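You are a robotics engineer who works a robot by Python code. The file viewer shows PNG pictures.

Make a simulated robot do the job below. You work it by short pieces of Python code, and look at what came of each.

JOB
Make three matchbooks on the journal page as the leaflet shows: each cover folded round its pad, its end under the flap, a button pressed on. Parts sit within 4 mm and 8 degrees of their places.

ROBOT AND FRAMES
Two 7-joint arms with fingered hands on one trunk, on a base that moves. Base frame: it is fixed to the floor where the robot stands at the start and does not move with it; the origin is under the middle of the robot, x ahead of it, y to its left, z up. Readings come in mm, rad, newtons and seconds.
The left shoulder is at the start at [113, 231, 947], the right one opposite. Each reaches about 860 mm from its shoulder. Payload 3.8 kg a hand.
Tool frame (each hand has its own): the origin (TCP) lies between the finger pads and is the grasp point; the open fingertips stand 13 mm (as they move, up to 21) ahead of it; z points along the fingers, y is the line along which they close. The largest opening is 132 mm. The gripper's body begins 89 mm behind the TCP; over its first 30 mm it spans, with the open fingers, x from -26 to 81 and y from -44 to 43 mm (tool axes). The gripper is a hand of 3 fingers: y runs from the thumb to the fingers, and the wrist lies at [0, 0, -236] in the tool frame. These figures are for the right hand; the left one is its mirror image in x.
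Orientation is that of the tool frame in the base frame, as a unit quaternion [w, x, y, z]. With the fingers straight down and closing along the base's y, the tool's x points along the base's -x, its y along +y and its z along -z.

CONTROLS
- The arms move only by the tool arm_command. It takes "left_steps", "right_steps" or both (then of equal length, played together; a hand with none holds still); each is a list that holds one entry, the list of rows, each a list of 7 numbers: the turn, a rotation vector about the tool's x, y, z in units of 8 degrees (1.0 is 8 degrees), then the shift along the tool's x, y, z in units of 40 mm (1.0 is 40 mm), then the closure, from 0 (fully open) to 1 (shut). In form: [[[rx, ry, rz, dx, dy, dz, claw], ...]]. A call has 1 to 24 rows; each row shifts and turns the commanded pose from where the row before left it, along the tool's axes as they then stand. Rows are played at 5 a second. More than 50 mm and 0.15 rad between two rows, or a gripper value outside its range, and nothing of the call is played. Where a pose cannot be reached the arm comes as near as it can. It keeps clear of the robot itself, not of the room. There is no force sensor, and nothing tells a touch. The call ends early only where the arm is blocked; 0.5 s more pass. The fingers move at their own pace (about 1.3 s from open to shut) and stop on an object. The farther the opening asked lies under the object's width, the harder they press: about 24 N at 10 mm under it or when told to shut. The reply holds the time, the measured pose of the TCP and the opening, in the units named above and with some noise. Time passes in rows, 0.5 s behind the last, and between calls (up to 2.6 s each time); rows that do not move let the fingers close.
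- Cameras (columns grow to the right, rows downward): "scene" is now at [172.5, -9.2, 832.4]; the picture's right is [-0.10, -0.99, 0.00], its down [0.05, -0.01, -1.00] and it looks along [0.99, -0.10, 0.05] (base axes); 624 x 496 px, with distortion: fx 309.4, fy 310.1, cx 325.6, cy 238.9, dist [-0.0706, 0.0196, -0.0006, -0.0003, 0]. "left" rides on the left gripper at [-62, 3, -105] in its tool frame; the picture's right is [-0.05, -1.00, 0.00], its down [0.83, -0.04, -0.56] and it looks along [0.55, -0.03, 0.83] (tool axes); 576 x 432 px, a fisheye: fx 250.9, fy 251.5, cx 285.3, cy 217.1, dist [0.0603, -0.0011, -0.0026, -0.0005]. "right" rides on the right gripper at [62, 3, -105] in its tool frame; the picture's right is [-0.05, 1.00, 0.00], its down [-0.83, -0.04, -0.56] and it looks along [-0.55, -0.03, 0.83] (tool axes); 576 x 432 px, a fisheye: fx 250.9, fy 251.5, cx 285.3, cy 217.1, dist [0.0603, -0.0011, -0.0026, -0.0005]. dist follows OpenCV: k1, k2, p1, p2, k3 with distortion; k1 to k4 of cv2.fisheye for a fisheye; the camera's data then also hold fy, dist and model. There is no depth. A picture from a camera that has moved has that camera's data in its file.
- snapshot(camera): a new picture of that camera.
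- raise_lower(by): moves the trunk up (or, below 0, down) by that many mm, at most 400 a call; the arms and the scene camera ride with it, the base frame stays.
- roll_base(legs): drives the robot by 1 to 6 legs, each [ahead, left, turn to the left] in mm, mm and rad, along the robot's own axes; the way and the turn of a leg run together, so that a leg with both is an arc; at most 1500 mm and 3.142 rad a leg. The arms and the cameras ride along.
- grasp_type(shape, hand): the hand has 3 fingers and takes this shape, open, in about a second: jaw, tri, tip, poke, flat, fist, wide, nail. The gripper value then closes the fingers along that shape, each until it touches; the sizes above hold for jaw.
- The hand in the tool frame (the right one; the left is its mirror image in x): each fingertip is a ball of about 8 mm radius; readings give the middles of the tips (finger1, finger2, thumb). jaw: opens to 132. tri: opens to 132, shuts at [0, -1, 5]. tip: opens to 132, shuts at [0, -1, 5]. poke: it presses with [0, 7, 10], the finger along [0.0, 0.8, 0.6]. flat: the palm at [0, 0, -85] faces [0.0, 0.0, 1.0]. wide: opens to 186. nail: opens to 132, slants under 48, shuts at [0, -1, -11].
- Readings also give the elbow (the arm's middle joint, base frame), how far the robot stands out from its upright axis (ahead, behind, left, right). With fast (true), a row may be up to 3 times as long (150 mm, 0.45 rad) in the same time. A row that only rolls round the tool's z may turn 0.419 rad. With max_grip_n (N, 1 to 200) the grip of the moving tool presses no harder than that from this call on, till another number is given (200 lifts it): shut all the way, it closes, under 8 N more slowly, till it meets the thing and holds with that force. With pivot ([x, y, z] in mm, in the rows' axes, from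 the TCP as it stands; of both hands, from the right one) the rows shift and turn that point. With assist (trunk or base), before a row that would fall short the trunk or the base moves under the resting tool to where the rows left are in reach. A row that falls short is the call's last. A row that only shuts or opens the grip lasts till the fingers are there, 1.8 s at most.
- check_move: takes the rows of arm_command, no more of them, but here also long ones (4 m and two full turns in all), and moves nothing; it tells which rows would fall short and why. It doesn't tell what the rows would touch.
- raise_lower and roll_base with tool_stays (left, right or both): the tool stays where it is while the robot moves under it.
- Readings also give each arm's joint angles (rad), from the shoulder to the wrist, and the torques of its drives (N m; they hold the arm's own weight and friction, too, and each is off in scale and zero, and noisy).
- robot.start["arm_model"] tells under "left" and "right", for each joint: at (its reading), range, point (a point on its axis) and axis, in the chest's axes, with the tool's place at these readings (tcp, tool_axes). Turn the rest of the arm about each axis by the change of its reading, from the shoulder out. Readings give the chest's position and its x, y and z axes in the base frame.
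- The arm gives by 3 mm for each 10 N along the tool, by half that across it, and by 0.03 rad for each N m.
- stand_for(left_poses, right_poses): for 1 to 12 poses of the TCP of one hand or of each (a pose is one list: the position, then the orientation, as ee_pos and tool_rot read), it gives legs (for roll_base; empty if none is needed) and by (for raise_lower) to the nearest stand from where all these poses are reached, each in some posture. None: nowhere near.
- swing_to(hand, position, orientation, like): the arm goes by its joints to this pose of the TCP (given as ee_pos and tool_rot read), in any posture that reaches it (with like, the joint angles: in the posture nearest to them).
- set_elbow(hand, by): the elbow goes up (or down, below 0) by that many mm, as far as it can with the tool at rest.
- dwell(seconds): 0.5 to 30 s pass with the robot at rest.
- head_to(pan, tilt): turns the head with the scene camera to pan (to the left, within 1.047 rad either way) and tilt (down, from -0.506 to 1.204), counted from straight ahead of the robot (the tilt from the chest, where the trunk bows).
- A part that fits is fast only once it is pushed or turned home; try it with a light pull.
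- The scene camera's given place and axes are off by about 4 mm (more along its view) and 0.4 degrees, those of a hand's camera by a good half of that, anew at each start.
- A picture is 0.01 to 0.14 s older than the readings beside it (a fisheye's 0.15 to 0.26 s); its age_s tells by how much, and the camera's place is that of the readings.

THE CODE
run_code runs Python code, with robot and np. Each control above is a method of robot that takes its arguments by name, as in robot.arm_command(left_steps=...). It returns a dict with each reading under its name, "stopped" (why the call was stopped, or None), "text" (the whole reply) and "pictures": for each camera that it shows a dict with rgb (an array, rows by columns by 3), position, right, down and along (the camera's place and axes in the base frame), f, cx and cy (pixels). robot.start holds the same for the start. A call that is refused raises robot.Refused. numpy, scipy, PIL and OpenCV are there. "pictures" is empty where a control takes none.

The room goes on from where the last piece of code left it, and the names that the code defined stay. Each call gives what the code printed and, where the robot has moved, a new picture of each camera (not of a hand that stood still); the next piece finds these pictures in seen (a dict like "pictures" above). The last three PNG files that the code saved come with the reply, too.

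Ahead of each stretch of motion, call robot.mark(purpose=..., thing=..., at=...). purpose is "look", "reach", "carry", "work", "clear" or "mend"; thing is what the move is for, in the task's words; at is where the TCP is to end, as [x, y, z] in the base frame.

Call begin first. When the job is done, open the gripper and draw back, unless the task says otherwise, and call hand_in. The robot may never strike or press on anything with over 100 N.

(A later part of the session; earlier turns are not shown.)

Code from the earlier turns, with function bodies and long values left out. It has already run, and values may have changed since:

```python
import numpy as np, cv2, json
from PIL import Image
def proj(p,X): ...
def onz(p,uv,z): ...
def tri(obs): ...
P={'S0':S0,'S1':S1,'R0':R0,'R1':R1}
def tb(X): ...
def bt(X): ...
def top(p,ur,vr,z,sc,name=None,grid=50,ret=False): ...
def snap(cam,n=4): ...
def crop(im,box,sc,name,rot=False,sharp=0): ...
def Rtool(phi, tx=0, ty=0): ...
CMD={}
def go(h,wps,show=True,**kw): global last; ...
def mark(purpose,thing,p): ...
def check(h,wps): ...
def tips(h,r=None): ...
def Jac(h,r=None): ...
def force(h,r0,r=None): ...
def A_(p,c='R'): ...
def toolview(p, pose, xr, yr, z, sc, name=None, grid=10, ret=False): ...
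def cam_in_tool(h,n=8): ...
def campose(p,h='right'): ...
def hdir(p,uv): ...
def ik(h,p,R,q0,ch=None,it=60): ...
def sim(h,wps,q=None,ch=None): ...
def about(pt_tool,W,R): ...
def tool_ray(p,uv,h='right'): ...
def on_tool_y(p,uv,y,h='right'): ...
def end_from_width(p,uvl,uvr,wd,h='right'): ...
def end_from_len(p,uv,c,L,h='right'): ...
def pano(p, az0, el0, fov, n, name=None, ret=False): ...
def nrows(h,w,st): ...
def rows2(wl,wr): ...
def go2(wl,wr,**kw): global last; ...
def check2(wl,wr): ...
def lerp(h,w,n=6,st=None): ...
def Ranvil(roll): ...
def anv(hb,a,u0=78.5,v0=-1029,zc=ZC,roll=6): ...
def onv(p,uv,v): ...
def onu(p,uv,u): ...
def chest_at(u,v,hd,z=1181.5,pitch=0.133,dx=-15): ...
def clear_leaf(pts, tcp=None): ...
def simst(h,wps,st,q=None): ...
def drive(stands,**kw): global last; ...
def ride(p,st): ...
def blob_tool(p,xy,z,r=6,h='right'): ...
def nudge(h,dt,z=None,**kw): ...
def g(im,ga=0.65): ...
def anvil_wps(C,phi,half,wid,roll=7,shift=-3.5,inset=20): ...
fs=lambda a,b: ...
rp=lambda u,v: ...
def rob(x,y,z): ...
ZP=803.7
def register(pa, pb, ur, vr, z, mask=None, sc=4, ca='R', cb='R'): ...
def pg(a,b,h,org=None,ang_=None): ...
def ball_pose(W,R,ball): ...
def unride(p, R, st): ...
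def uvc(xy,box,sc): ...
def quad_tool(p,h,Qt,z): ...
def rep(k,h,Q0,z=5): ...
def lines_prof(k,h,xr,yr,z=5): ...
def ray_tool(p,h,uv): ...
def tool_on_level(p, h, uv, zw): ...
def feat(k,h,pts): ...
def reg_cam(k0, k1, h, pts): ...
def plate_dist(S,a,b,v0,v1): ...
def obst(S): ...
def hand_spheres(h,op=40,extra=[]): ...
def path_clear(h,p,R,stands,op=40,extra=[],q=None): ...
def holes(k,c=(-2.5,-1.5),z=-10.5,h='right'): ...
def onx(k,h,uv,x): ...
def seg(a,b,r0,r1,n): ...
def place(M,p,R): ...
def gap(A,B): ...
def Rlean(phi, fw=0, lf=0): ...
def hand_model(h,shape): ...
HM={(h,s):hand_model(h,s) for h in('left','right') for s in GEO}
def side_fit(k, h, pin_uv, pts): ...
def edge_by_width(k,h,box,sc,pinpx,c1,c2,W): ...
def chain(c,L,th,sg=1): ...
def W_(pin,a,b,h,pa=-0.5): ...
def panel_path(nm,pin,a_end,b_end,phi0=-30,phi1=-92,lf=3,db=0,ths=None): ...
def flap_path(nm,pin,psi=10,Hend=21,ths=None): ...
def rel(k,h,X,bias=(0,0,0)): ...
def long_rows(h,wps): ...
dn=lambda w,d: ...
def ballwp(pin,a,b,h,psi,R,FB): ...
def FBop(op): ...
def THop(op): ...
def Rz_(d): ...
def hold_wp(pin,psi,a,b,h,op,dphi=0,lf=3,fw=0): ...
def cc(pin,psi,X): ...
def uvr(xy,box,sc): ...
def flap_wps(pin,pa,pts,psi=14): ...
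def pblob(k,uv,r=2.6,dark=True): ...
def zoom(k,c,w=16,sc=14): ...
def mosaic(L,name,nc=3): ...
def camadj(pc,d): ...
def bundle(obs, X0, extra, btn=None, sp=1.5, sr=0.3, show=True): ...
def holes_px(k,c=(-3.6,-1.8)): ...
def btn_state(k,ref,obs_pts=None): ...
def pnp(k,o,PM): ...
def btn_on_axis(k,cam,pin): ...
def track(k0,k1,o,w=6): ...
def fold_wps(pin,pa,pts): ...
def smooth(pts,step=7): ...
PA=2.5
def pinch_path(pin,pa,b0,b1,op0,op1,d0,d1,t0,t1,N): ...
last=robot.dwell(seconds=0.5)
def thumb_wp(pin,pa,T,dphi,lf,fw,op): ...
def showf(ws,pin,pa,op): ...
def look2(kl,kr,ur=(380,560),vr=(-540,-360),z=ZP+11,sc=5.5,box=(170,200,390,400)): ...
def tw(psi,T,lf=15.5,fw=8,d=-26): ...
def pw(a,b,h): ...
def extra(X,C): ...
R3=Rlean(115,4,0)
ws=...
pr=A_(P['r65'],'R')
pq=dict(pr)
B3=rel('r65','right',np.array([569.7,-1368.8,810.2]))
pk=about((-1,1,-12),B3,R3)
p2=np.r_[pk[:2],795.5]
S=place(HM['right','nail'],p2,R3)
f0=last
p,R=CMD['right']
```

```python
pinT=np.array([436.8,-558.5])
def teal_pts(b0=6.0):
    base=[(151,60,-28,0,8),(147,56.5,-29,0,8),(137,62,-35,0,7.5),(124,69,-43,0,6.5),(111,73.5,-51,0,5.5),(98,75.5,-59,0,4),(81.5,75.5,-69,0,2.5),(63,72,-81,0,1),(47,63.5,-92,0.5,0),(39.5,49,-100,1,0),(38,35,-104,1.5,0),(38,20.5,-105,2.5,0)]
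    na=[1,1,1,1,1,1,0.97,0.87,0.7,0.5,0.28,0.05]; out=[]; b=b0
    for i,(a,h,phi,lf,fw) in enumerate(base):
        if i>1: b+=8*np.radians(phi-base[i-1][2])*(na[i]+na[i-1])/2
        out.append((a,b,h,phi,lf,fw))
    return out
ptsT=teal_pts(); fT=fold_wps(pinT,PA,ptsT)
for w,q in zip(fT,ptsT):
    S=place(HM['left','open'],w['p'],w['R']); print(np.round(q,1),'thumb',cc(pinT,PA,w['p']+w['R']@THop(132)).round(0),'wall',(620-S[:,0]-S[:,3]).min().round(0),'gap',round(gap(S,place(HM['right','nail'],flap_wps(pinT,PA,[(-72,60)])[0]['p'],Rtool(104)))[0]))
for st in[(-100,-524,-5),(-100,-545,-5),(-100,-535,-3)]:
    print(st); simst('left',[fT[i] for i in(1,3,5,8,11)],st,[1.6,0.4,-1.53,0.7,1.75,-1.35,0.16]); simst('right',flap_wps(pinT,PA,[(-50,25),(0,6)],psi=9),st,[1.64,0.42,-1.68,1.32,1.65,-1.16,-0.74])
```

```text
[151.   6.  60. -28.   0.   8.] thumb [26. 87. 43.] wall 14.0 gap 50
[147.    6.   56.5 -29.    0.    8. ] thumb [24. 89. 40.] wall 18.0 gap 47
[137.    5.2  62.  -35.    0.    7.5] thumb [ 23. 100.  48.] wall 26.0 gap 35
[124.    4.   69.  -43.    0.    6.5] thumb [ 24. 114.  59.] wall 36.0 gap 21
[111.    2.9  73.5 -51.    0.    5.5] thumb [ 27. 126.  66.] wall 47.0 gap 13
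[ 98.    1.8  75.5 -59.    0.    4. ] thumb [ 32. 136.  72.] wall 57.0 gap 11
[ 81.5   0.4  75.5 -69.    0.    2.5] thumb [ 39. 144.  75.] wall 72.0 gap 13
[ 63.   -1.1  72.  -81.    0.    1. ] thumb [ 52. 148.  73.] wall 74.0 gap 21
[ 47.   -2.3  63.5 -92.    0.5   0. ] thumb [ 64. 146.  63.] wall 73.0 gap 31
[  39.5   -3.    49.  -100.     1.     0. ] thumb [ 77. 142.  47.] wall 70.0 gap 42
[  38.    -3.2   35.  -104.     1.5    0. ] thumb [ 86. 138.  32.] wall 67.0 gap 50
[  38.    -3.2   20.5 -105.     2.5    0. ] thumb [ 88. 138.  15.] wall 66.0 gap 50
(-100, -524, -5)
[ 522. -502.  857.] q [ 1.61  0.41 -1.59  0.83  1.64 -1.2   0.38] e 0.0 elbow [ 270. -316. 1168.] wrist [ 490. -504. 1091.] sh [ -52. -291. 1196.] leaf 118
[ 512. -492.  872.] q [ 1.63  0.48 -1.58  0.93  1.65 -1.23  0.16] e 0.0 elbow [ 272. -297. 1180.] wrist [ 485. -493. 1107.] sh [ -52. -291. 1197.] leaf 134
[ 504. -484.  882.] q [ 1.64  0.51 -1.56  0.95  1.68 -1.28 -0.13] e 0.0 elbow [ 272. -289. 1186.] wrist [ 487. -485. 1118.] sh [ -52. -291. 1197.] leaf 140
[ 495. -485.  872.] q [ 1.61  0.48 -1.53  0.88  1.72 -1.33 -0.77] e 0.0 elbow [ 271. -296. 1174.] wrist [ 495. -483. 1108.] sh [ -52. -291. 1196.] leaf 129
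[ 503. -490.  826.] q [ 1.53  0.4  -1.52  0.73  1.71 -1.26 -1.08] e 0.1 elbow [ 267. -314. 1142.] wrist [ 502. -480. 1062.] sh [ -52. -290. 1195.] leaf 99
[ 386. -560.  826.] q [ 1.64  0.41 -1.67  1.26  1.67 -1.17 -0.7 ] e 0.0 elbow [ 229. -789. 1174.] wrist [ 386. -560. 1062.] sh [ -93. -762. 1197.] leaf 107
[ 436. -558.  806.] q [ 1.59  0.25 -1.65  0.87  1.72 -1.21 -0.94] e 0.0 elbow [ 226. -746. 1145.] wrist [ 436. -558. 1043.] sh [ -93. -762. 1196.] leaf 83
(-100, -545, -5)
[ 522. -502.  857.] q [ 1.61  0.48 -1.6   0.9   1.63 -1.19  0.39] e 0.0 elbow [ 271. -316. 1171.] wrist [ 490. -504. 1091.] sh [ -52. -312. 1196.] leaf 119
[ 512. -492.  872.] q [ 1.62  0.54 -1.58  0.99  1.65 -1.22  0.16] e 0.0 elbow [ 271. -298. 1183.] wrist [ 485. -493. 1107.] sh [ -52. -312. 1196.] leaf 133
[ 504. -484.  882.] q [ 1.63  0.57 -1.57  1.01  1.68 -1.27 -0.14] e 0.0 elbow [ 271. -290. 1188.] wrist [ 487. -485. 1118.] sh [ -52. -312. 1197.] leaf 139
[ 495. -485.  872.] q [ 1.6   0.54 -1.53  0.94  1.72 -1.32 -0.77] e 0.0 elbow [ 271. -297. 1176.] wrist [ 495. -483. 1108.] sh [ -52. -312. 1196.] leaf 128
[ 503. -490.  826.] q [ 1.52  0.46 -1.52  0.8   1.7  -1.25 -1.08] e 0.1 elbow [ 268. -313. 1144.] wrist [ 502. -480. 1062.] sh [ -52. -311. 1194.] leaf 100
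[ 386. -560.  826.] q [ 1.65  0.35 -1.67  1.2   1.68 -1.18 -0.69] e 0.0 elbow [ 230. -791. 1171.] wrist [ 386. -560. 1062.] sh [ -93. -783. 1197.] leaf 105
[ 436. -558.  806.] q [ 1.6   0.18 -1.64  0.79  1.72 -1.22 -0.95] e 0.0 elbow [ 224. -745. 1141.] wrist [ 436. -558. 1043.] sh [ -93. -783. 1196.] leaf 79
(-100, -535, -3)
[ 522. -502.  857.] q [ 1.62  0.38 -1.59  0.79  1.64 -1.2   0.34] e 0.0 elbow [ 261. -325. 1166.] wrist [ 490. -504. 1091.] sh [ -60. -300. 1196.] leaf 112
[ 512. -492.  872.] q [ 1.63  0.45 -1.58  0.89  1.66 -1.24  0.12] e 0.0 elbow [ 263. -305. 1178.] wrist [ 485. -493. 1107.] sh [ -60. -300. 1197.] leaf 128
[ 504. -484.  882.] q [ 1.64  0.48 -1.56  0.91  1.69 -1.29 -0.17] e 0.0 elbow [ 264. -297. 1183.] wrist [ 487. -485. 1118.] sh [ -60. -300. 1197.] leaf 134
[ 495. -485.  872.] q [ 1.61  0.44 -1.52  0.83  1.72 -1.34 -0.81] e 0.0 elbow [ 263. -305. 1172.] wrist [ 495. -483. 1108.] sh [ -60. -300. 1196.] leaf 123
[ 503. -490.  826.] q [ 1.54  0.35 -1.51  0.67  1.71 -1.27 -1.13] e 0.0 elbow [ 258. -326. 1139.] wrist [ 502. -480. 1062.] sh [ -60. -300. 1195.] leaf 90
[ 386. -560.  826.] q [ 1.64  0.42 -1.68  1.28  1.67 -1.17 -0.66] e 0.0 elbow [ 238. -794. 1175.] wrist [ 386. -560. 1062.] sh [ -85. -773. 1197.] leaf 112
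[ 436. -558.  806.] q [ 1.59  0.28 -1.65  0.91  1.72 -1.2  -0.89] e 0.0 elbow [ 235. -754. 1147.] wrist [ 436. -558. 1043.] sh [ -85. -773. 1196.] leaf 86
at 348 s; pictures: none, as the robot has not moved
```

```python
stT=(-100,-524,-5)
tR2=unride(np.array([357,-672,923.]),Rlean(99,3,0),stT); print(tR2['p'])
print('gap',gap(place(HM['left','open'],*CMD['left']),place(HM['right','nail'],tR2['p'],tR2['R']))[0])
legsB=[(-104,-1010,-5),stT]
path_clear('right',tR2['p'],tR2['R'],legsB,20); path_clear('left',*CMD['left'],legsB,132)
ws=[dict(p=np.array([540,-1364,858.])),dict(p=np.array([478,-1330,895.])),dict(p=np.array([402,-1245,918.]),R=tR2['R']),dict(p=tR2['p'])]
print(check('right',ws))
go('right',ws); print(holes_px)
P['r69']=snap('right',3); print(holes('r69',(-1,-1)))
```

```text
[  371.651 -1118.206   923.   ]
gap 51.096503452633414
right ik e 0.0 [ 1.77  0.86 -1.67  1.73  1.68 -1.2  -0.62] {'front': 60, 'strut': 48, 'match': 58, 'wall': 192, 'table': 107, 'base u max': -100}
left ik e 0.0 [ 1.68  0.77 -1.51  1.69  1.66 -1.33 -0.34] {'front': 62, 'strut': 53, 'match': 74, 'wall': 193, 'table': 109, 'base u max': -100}
every row is in reach
right fingertips at the last pose, as now bent (base frame): [[1390.0, -648.0, 933.0], [1411.0, -635.0, 935.0], [1419.0, -663.0, 936.0]]
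t 350.4 right tcp [  374.2 -1117.1   921.7] err [ 2.5  1.1 -1.3] roterr [-0.1 -0.2 -0.1] open 10.3 tips [[11.9, 13.9, -11.2], [-12.5, 9.4, -10.4], [-0.2, -16.8, -12.1]] 
   q [1.742, 0.852, -1.637, 1.717, 1.663, -1.227, -0.616] tau [15.39, 4.03, 7.16, 0.97, -0.3, 0.09, 0.14] elbow [  293. -1398.  1248.] chest [ -124. -1136.  1182.]
<function holes_px at 0x7f363e5c7100>
(array([-0.96, -0.85]), np.float64(3.599), 4)
at 350 s; pictures: scene, right
```

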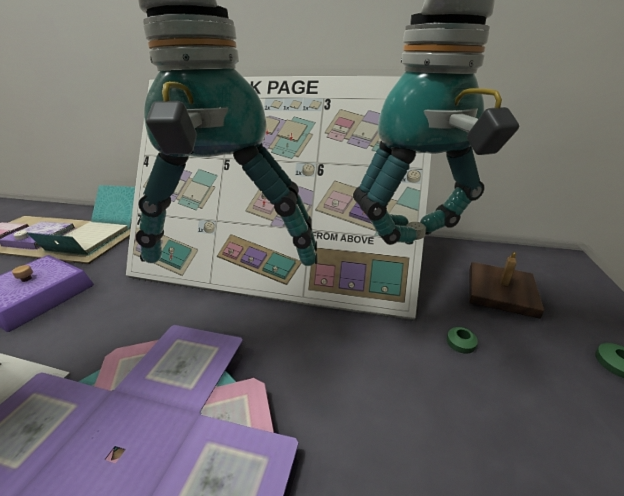

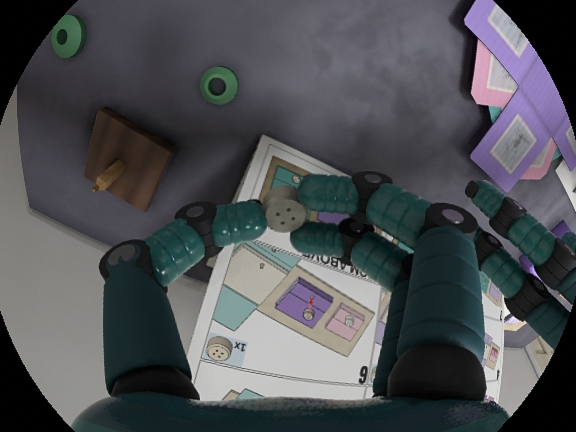

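```python
P['s22']=snap('scene',8)
crop(g(P['s22']['rgb']),(120,70,440,320),4,'a.png',sharp=0.5)
drive(legsB)
P['r70']=snap('right',6); P['l67']=snap('left',6); print(holes('r70',(-1,-1)))
```

```text
t 356.5 stopped None base uv [ -98.2 -520.6] hd -4.7 chest z 1181.1 out [507.0, 280.0, 407.0, 433.0]
  left tcp [ 354.9 -490.6  925.1] open 132.1 jaw q [1.681, 0.764, -1.515, 1.677, 1.662, -1.333, -0.344] elbow [ 261. -212. 1227.]
  right tcp [ 356.2 -671.5  922.7] open 10.4 nail q [1.742, 0.853, -1.637, 1.717, 1.663, -1.225, -0.616] elbow [ 189. -909. 1250.]
(array([-0.84, -1.1 ]), np.float64(3.63), 4)
at 357 s; pictures: scene, right, left, a.png
```

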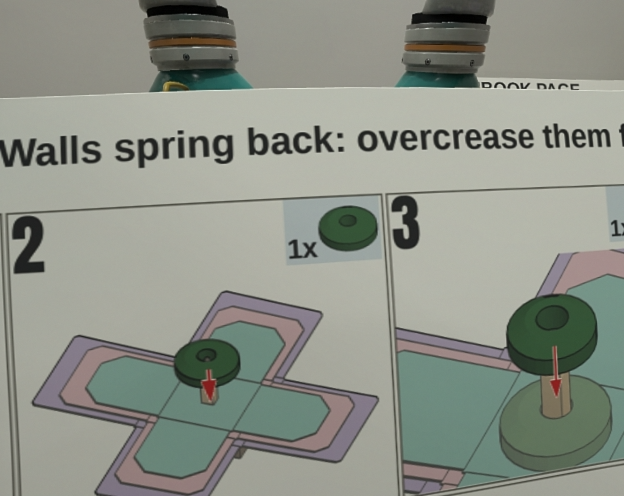

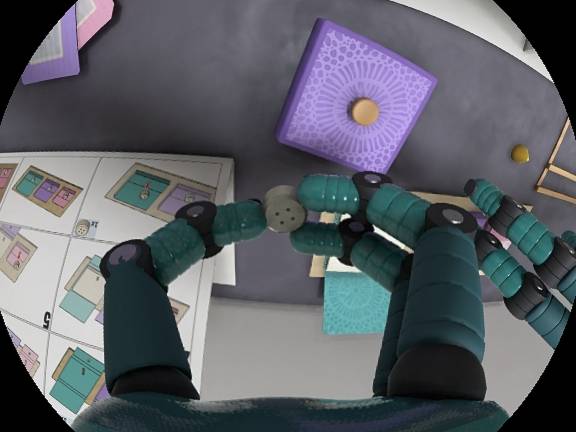

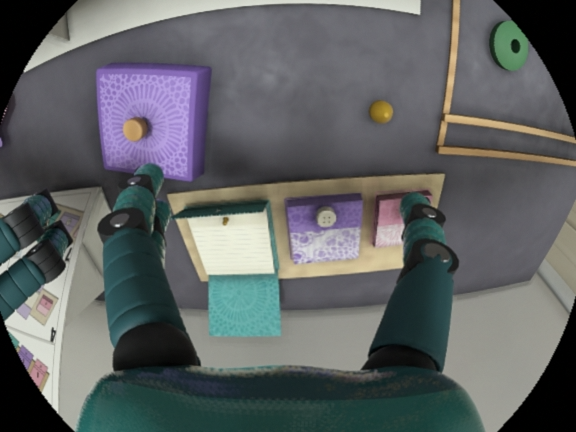

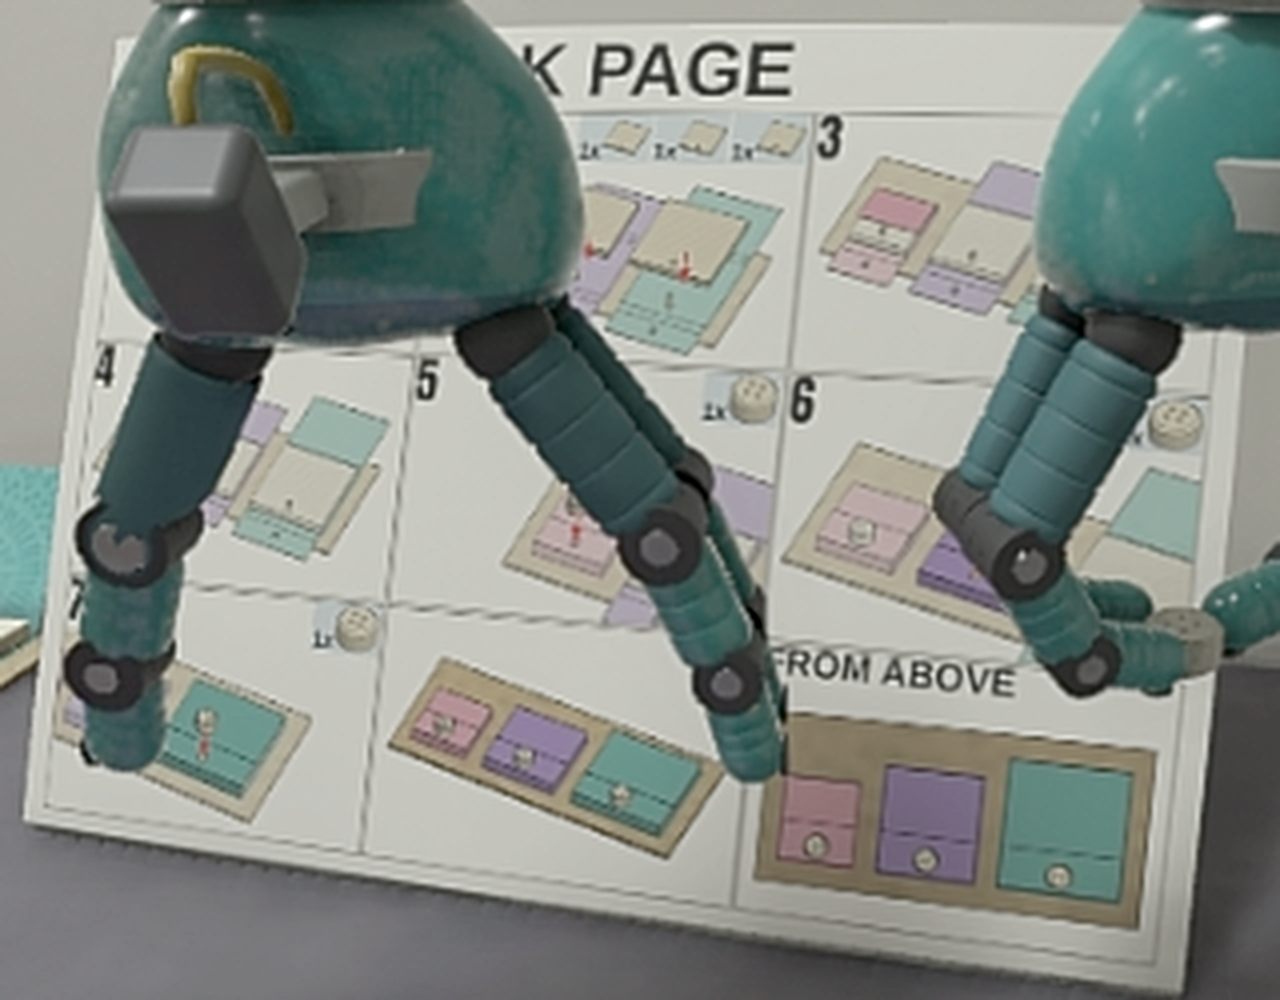

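```python
pl=A_(P['l67'],'L'); print('teal pin',tb(onz(pl,(226,222),819)),'edge',[(z,round(np.linalg.norm(onz(pl,(209,336),z)-onz(pl,(281,336),z)),1),((tb(onz(pl,(209,336),z))+tb(onz(pl,(281,336),z)))/2).round(1)) for z in(862,868,874)])
BT=np.array([1.55,-0.85,-3.2])
def flap_wps(pin,pa,pts,psi=14,fw=0):
    R=Rlean(90+pa+psi,fw,0); return [dict(p=about(BT,W_(pin,a,0,H,pa),R),R=R) for a,H in pts]
wait=flap_wps(pinT,PA,[(-82,63)],psi=9,fw=2)[0]
l0=fold_wps(pinT,PA,[(150,6,84,-28,0,8)])[0]
LL=lerp('left',l0,9); RR=[dict(p=CMD['right'][0],R=CMD['right'][1])]*2+lerp('right',wait,7)
print([round(gap(place(HM['left','open'],a['p'],a['R']),place(HM['right','nail'],b['p'],b['R']))[0]) for a,b in zip(LL,RR)])
print([round(gap(place(HM['left','open'],a['p'],a['R']),place(HM['right','nail'],wait['p'],wait['R']))[0]) for a in fT])
S=place(HM['right','nail'],wait['p'],wait['R']); print({k:round((d-S[:,3]).min()) for k,d in obst(S[:,:3]).items()})
print([ (round((620-place(HM['left','open'],a['p'],a['R'])[:,0]-HM['left','open'][:,3]).min()), round(place(HM['left','open'],a['p'],a['R'])[:,2].min())) for a in LL])
print(check2(LL,RR))
```

```text
teal pin [ 438.689 -557.348  819.   ] edge [(862, np.float64(97.7), array([ 592. , -556.7,  862. ])), (868, np.float64(94.2), array([ 581.4, -554.3,  868. ])), (874, np.float64(90.7), array([ 570.8, -551.8,  874. ]))]
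[52, 57, 56, 46, 29, 23, 19, 32, 57]
[63, 60, 47, 34, 25, 22, 22, 29, 38, 50, 58, 55]
{'front': 100, 'strut': 50, 'match': 121, 'wall': 217, 'table': 65}
[(196, 915), (180, 910), (164, 904), (139, 899), (112, 893), (86, 888), (61, 882), (38, 876), (15, 871)]
9 rows
every row is in reach
left fingertips at the last pose, as now bent (base frame): [[1498.0, -44.0, 886.0], [1503.0, -21.0, 889.0], [1357.0, 2.0, 870.0]]
right fingertips at the last pose, as now bent (base frame): [[1259.0, -100.0, 874.0], [1282.0, -94.0, 875.0], [1282.0, -123.0, 876.0]]
at 357 s; pictures: scene
```

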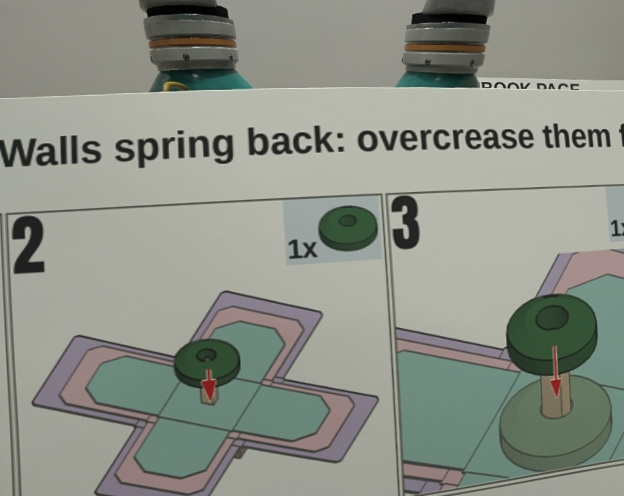

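```python
mark('reach','teal cover end panel',fT[1]['p'])
go2(LL+[dict()],RR+[dict()])
P['l68']=snap('left',6); P['r71']=snap('right',6)
pl=A_(P['l68'],'L'); pq=dict(pl); pq['rgb']=g(pl['rgb'])
top(pq,(400,660),(-680,-440),ZP+9.4,4,'a.png',grid=20)
crop(g(P['r71']['rgb']),(150,200,390,420),4.2,'b.png',rot=True)
```

```text
t 359.0 left tcp [ 525.  -503.1  883.8] err [ 0.3  0.1 -0.5] roterr [0.3 0.1 0.1] open 132.1 tips [[-12.1, 73.3, 6.3], [11.9, 73.9, 5.2], [0.9, -75.1, 3.7]] 
   q [1.632, 0.4, -1.532, 0.785, 1.621, -1.265, 0.367] tau [18.15, 5.84, 4.88, -0.78, -0.1, 0.19, 0.02] elbow [ 267. -319. 1177.] chest [-118. -521. 1182.]
t 359.0 right tcp [ 356.6 -559.4  863.3] err [ 0.2  1.5 -0.2] roterr [ 0.2 -0.3 -0.1] open 10.2 tips [[11.9, 13.9, -11.2], [-12.5, 9.4, -10.4], [-0.2, -16.8, -12.1]] 
   q [1.695, 0.508, -1.653, 1.494, 1.614, -1.187, -0.532] tau [16.47, 4.54, 6.6, 1.0, -0.29, 0.06, 0.12] elbow [ 226. -809. 1207.] chest [-118. -521. 1182.]
at 359 s; pictures: scene, right, left, a.png, b.png
```

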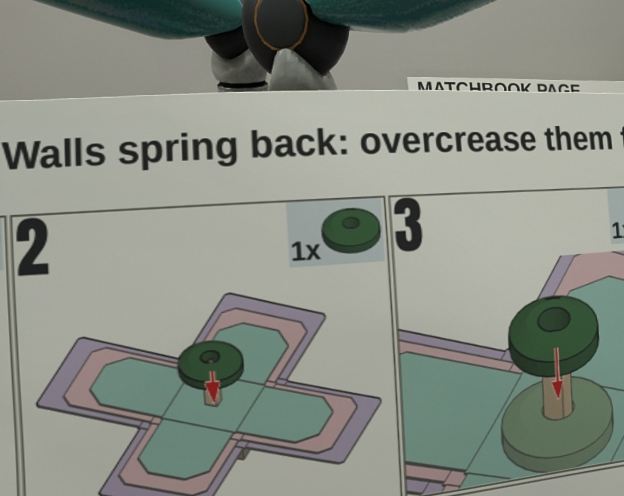

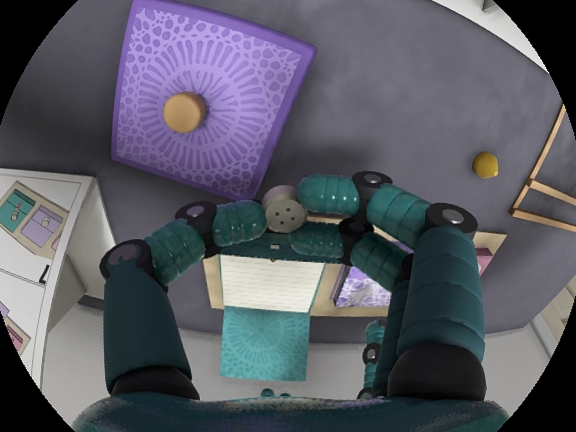

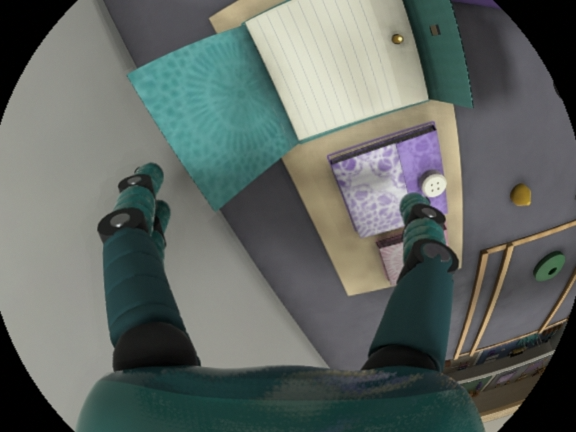

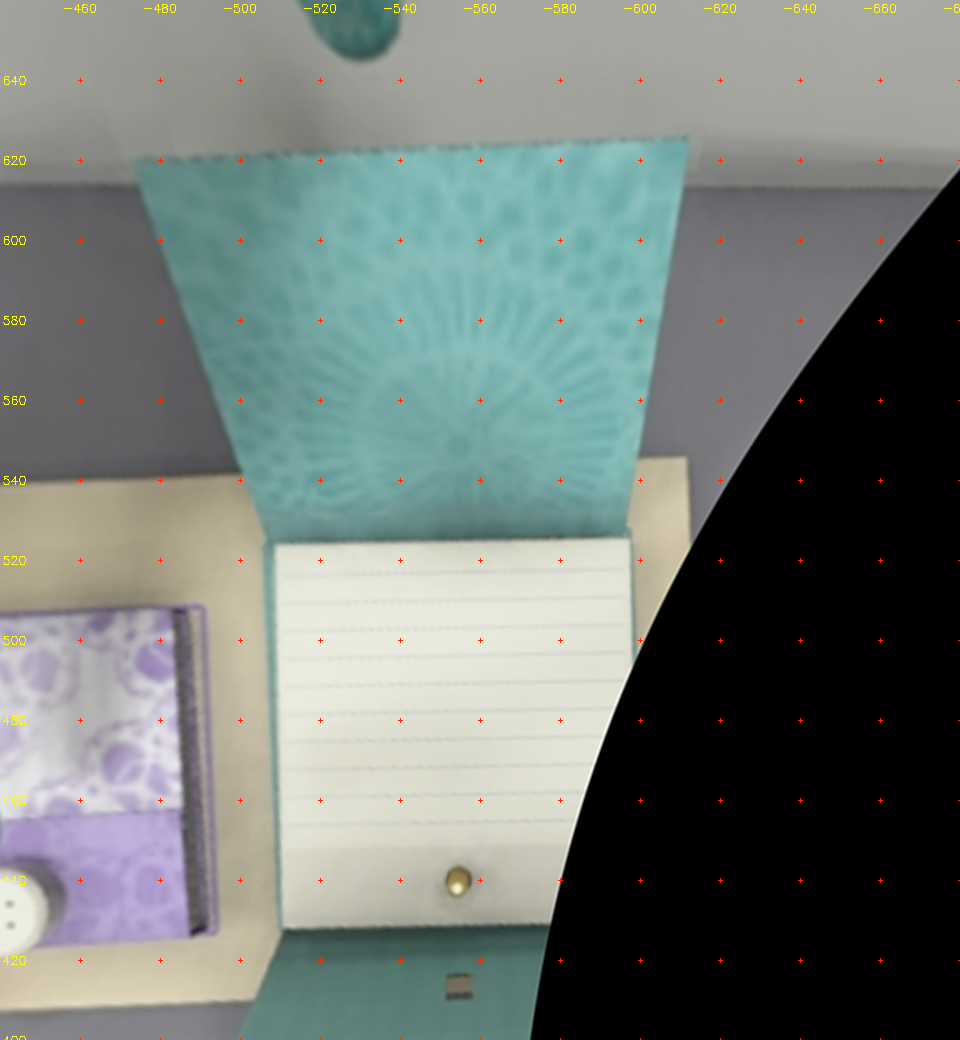

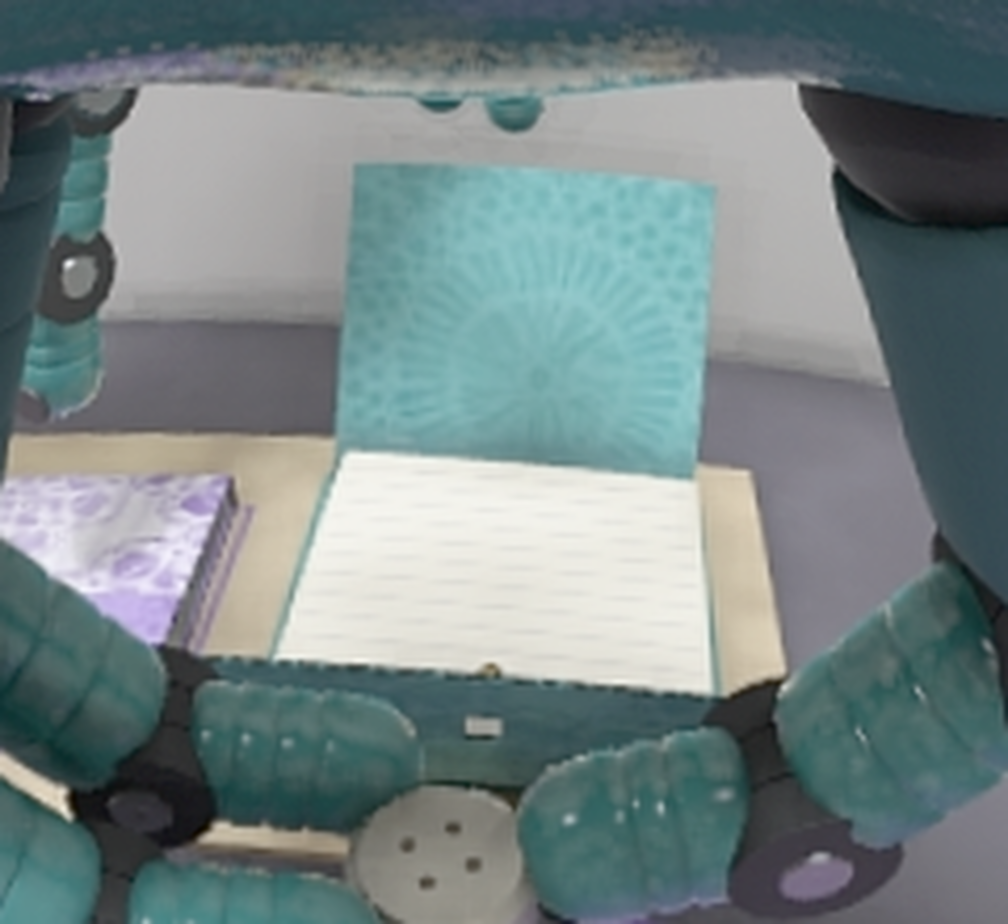

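```python
pr=A_(P['r71'],'R'); bx=np.array((150,200,390,420))
cL=proj(pl,bt((660-160/4,-440-134/4,ZP+9.4))); cR=proj(pl,bt((660-136/4,-440-689/4,ZP+9.4)))
A,e1=tri([(pl,cL),(pr,uvr((356,164),bx,4.2))]); B,e2=tri([(pl,cR),(pr,uvr((715,185),bx,4.2))]); A,B=tb(A),tb(B)
Fb,e3=tri([(pl,(150,177)),(pr,uvr((515,106),bx,4.2))]); Fb=tb(Fb)
pn=tb(onz(pl,proj(pl,bt((660-882/4,-440-458/4,ZP+9.4))),819))
print('pin',pn,'edge',cc(pn,2.4,(A+B)/2).round(1),np.linalg.norm(A-B).round(1),'ball',cc(pn,2.4,Fb).round(1),e1,e2,e3)
pinTL=rel('l68','left',pn,bias=(0,2,0)); print(pinTL,cc(pinTL,2.4,tips('left')[0]),cc(pinT,PA,tips('left')[0]))
for z in(864,868,872):
    A_1,B_1=tb(onz(pl,cL,z)),tb(onz(pl,cR,z)); print(z,np.linalg.norm(A_1-B_1).round(1),cc(pn,2.4,(A_1+B_1)/2).round(1))
```

```text
pin [ 441.199 -554.746  819.   ] edge [137.7  -2.5  66.7] 93.7 ball [149.4   4.4  81. ] [array([-0.9, -2.3]), array([1.2, 0.5])] [array([-2.6, -3.4]), array([ 2.1, -0.3])] [array([-2.1, -3.8]), array([2.1, 0.4])]
[ 437.557 -556.412  818.382] [149.112   4.722  81.701] [149.967   6.515  81.701]
864 98.1 [142.7   0.4  60.3]
868 94.9 [139.6   0.1  64.3]
872 91.6 [136.5  -0.3  68.3]
at 359 s; pictures: none, as the robot has not moved
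```

```python
pinTL=np.array([437.5,-557.2]); PA=2.4
ptsT=teal_pts(5.3); ptsT[0]=(149.7,5.3,61,-28,0,8)
ptsT[-3]=(42,)+ptsT[-3][1:]; ptsT[-2]=(41,)+ptsT[-2][1:]; ptsT[-1]=(41,)+ptsT[-1][1:]
ST=smooth(ptsT); fT=fold_wps(pinTL,PA,ST); i1=int(np.argmin(np.abs(ST[:,0]-84)))+1; print(len(ST),i1)
mark('work','teal cover end panel',fT[-1]['p'])
go('left',[dict(fold_wps(pinTL,PA,[ptsT[0]])[0],n=2)]+fT[:i1]+[dict(n=2)])
print(cc(pinTL,PA,tips('left')[0]),ST[i1-1])
look2('l69','r72',(400,620),(-660,-440),ZP+9.4,4.5,(150,200,390,420))
```

```text
23 11
t 362.0 left tcp [ 501.9 -480.1  882.4] err [ 1.5  1.3 -1.1] roterr [ 0.1 -0.2  0.1] open 132.1 tips [[-12.0, 74.2, 4.3], [11.9, 73.9, 5.2], [0.9, -75.1, 3.7]] 
   q [1.609, 0.492, -1.499, 0.908, 1.655, -1.328, -0.333] tau [18.48, 5.46, 5.29, -1.08, 0.04, 0.04, -0.04] elbow [ 268. -291. 1179.] chest [-118. -521. 1182.]
[83.681  0.836 75.106] [ 81.946  -0.227  75.5   -68.721   0.      2.538]
at 362 s; pictures: scene, left, a.png, b.png
```

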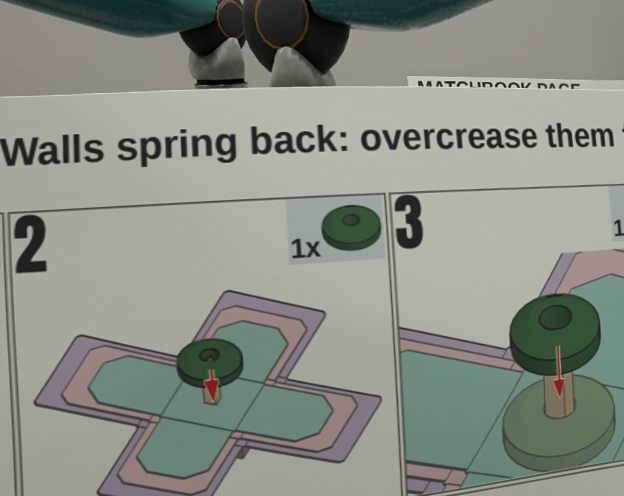

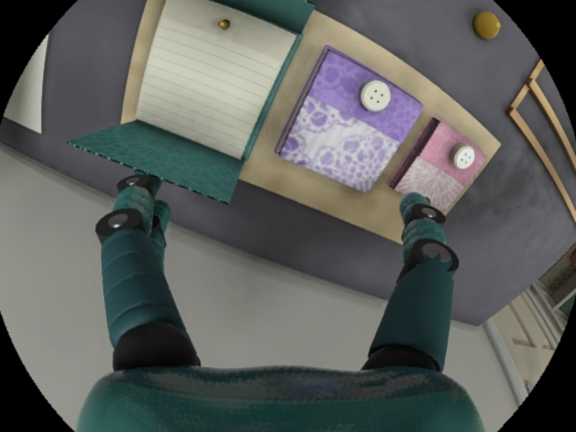

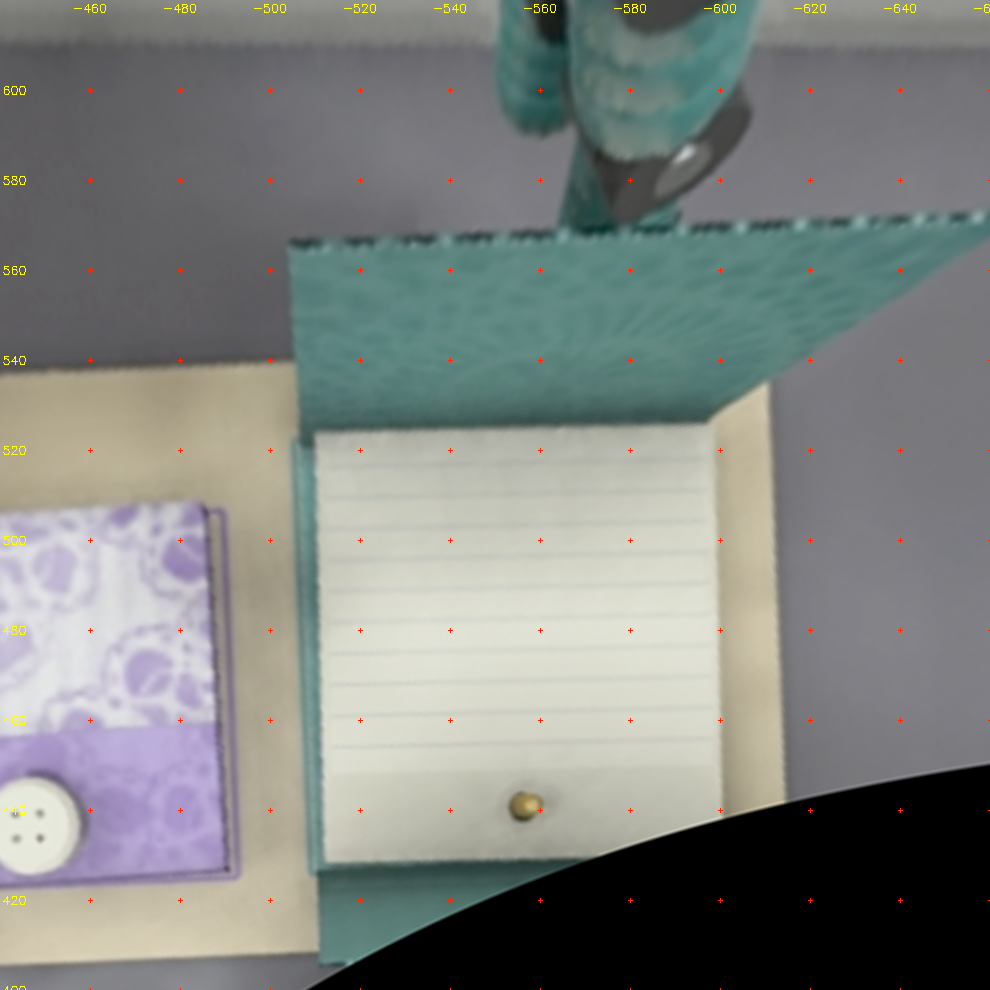

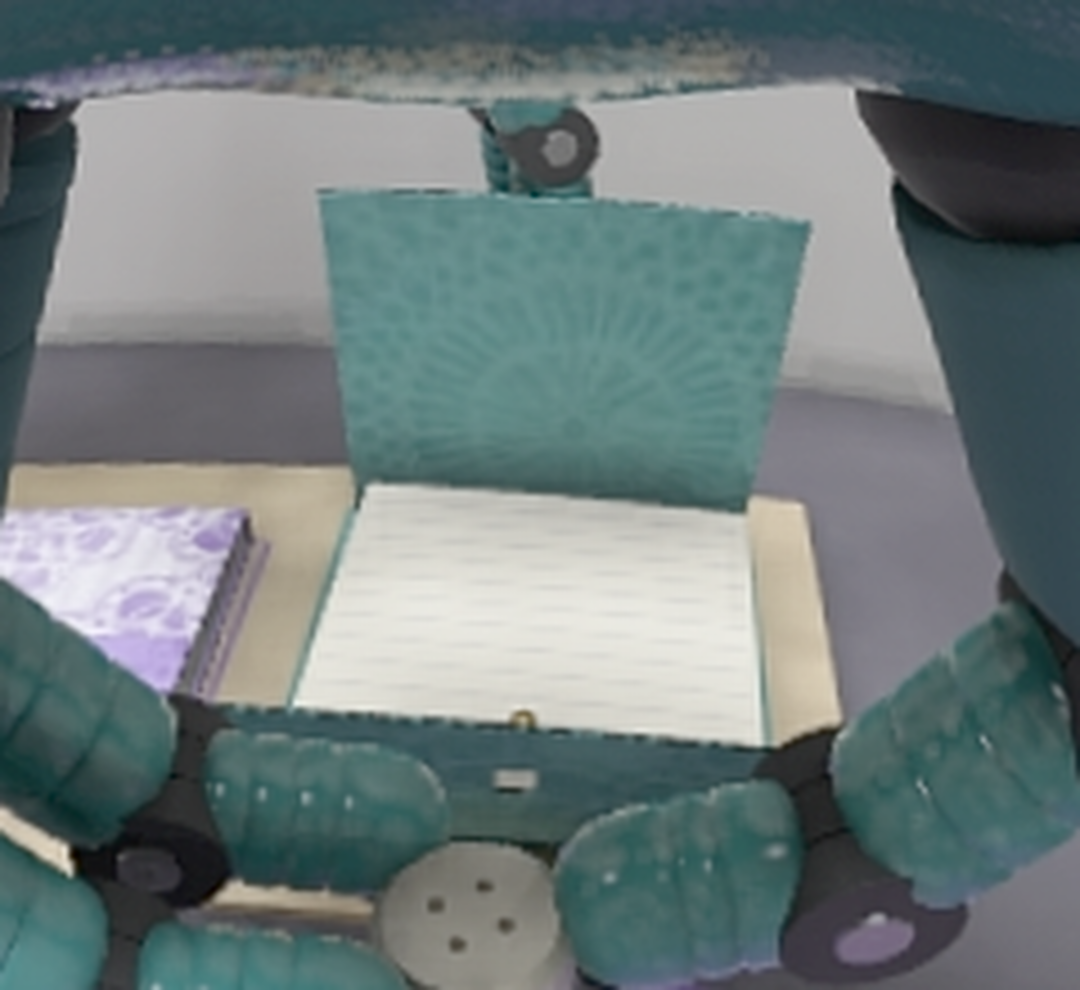

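```python
go('left',fT[i1:]+[dict(n=2)])
for t in tips('left'): print(cc(pinTL,PA,t))
look2('l70','r73',(400,620),(-660,-440),ZP+11,4.5,(150,200,390,420))
```

```text
t 364.9 left tcp [ 508.3 -486.9  825.4] err [ 1.8  2.7 -0.8] roterr [ 0.1 -0.1 -0.2] open 131.5 tips [[-12.0, 74.2, 4.3], [11.9, 73.9, 5.2], [0.9, -75.1, 3.7]] 
   q [1.518, 0.34, -1.463, 0.613, 1.672, -1.292, -1.148] tau [17.19, 5.75, 3.81, -0.37, -0.06, 0.09, -0.01] elbow [ 260. -328. 1133.] chest [-119. -521. 1182.]
[42.707 -1.373 20.22 ]
[65.854 -7.368 19.6  ]
[ 94.221 139.256  15.016]
at 365 s; pictures: scene, left, a.png, b.png
```

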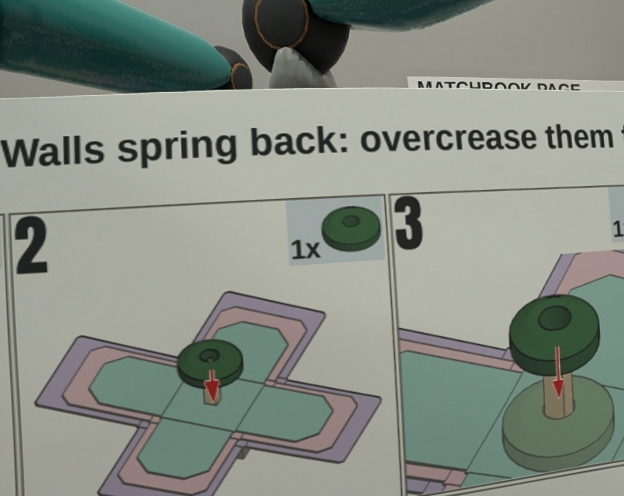

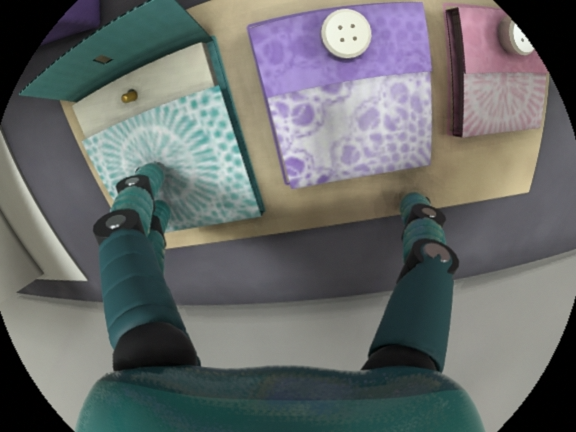

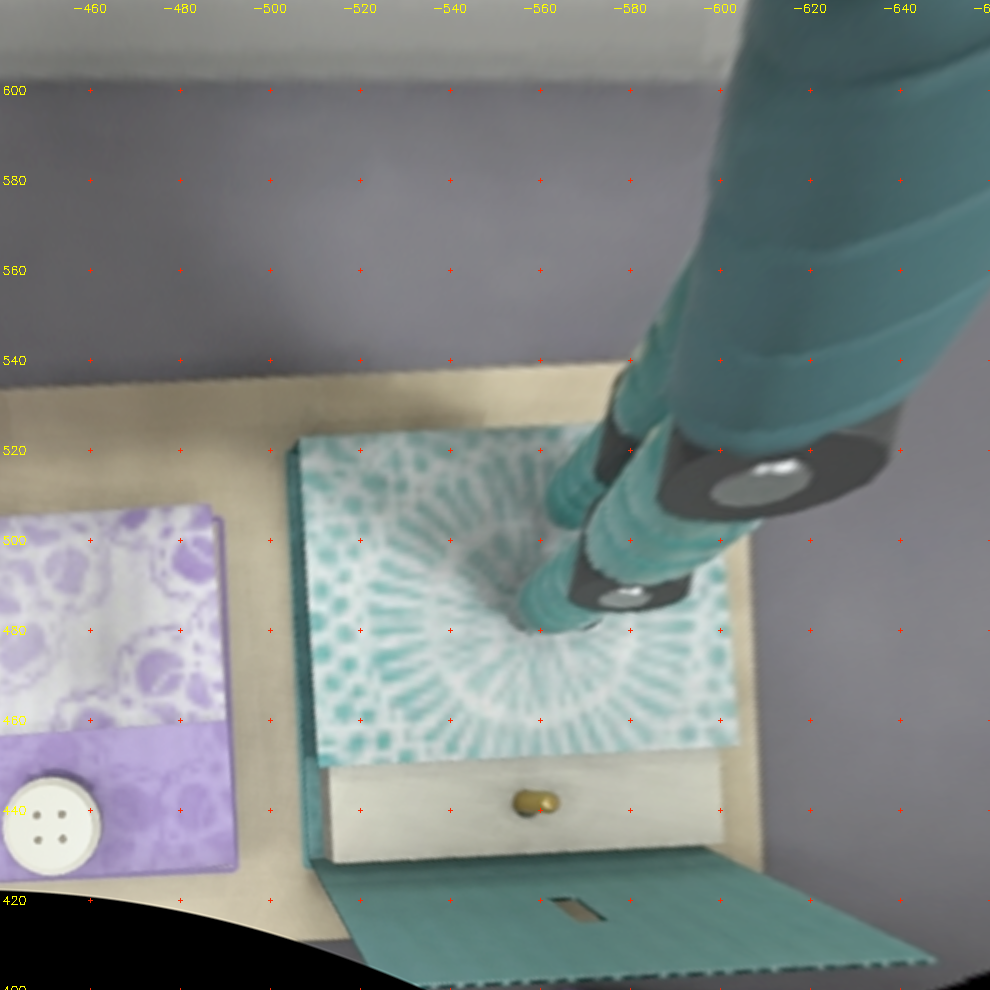

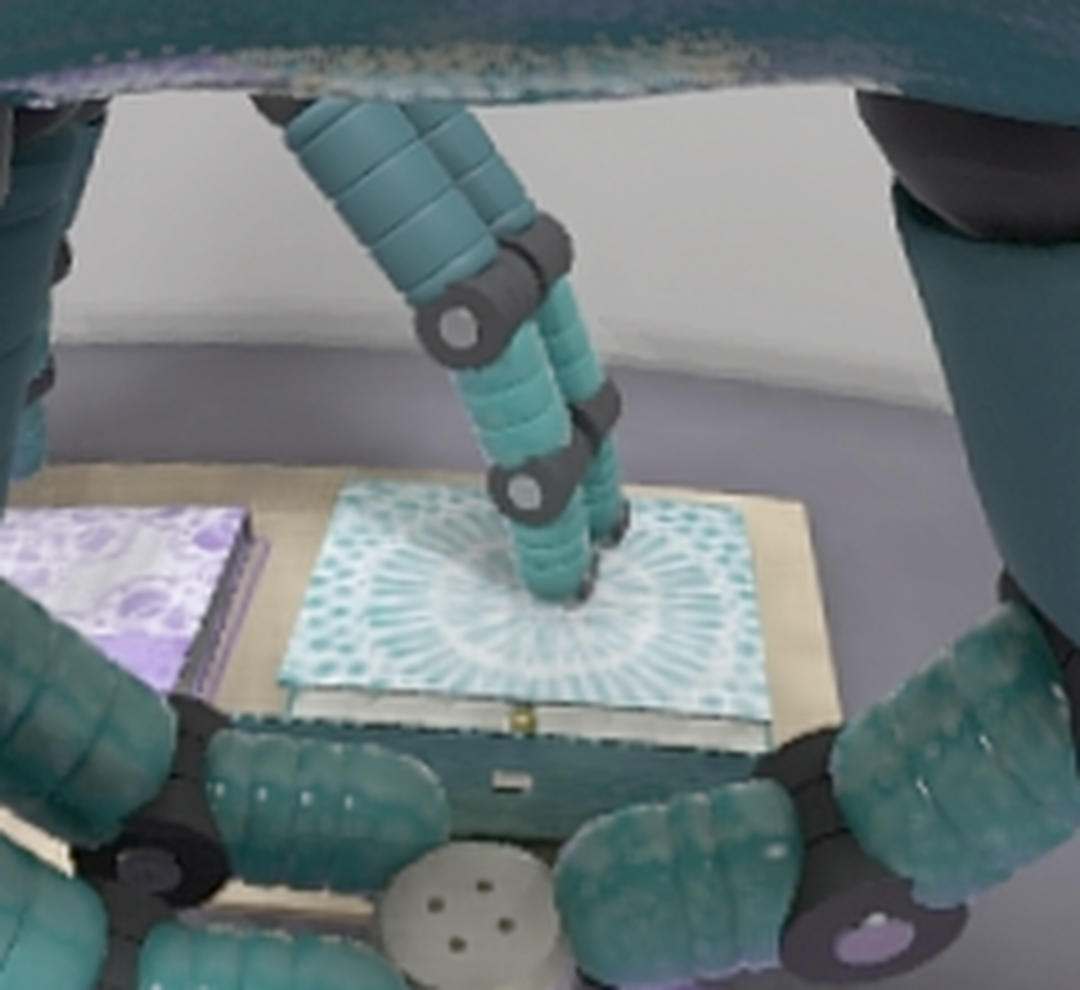

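```python
ims=[]
for k in('r47','r60','r67','r73','r58'):
    pr=A_(P[k],'R'); pq=dict(pr); pq['rgb']=g(pr['rgb']); m=holes(k,(-1,-1) if k in('r67','r73') else (-3.2,-1))[0]
    I=toolview(pq,campose(P[k],'right'),(m[0]-12,m[0]+18),(m[1]-13,m[1]+13),-10.5,12,grid=0,ret=True)
    c=(int(13*12),int(18*12)); cv2.drawMarker(I,c,(255,0,0),0,10,1)
    for d in(9,12,13,14,15): cv2.line(I,(c[0]-14,c[1]-d*12),(c[0]+14,c[1]-d*12),(255,0,0),1)
    cv2.putText(I,k,(5,20),0,0.6,(255,255,0),2); ims.append(I[:358,:310])
Image.fromarray(np.hstack(ims)).save('a.png')
```

```text
at 365 s; pictures: a.png
```

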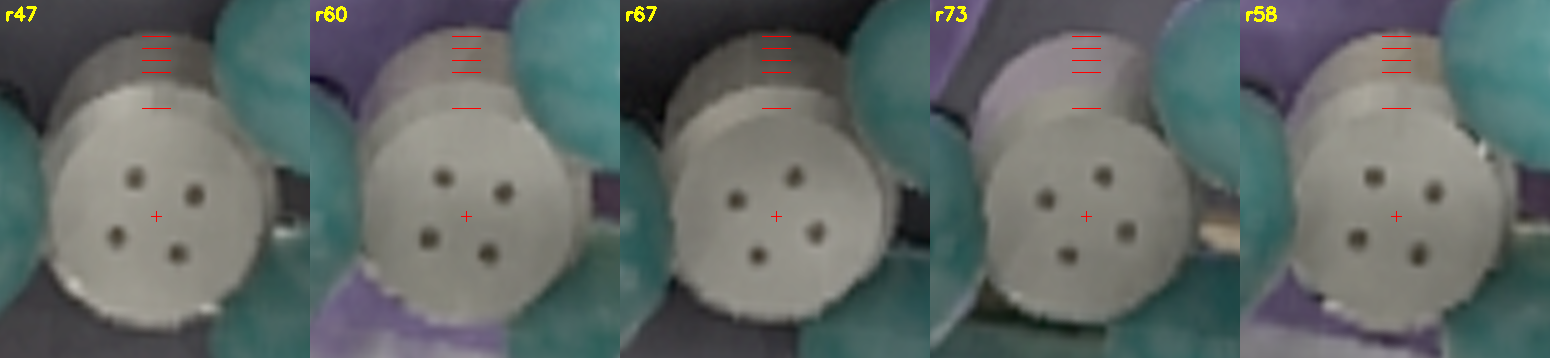

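```python
bx=np.array((150,200,390,420)); pr=A_(P['r73'],'R')
tipX=tb(onz(pr,uvr((523,717),bx,4.5),821.0)); print(tipX)
pinTR=rel('r73','right',tipX,bias=(0,1.3,0))[:2]+[0,-1.0]; hh=holes('r73',(-1,-1)); print(pinTR,hh)
BT=np.r_[hh[0]+[3.03,0.44],-3.2]; print(BT)
RTe=Rz_(90+PA+9-115)@Rlean(115,4,0)
def flapT(pin,pts): return [dict(p=about(BT,W_(pin,a,0,H,PA),RTe),R=RTe) for a,H in pts]
pts=[(-66,46),(-54,31),(-49,28.5),(-43,29),(-37,30),(-31,30.3)]
fw=flapT(pinTR,pts)
print([round(gap(place(HM['left','open'],*CMD['left']),place(HM['right','nail'],w['p'],w['R']))[0],1) for w in flapT(pinTR,[(-31,30),(-10,27),(0,22),(0,6)])])
sim('right',flapT(pinTR,[(-54,31),(0,6)]))
mark('work','teal cover flap',fw[-1]['p'])
go('right',[dict(fw[0],n=2)]+fw[1:]+[dict(n=2)])
P['l71']=snap('left',6); P['r74']=snap('right',6)
crop(g(P['l71']['rgb']),(20,0,260,240),4,'a.png',rot=True)
crop(g(P['r74']['rgb']),(160,130,420,360),4,'b.png',rot=True)
```

```text
[ 438.087 -557.675  821.   ]
[ 438.972 -558.674] (array([-1.  , -0.98]), np.float64(3.61), 4)
[ 2.03 -0.54 -3.2 ]
[np.float64(26.6), np.float64(17.4), np.float64(14.4), np.float64(14.0)]
[ 387. -560.  832.] q [ 1.65  0.42 -1.68  1.32  1.58 -1.16 -0.62] e 0.0 elbow [ 226. -792. 1180.] wrist [ 371. -556. 1067.]
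[ 441. -558.  807.] q [ 1.59  0.27 -1.65  0.92  1.64 -1.17 -0.87] e 0.0 elbow [ 223. -748. 1147.] wrist [ 425. -554. 1042.]
t 367.2 right tcp [ 410.7 -557.2  832.2] err [0.6 1.9 1.3] roterr [-0.  -0.3  0.1] open 10.1 tips [[11.9, 13.9, -11.2], [-12.5, 9.4, -10.4], [-0.2, -16.8, -12.1]] 
   q [1.635, 0.382, -1.649, 1.196, 1.595, -1.178, -0.7] tau [18.16, 4.51, 6.17, 0.84, -0.31, 0.07, 0.1] elbow [ 228. -780. 1176.] chest [-119. -521. 1182.]
at 367 s; pictures: scene, right, a.png, b.png
```

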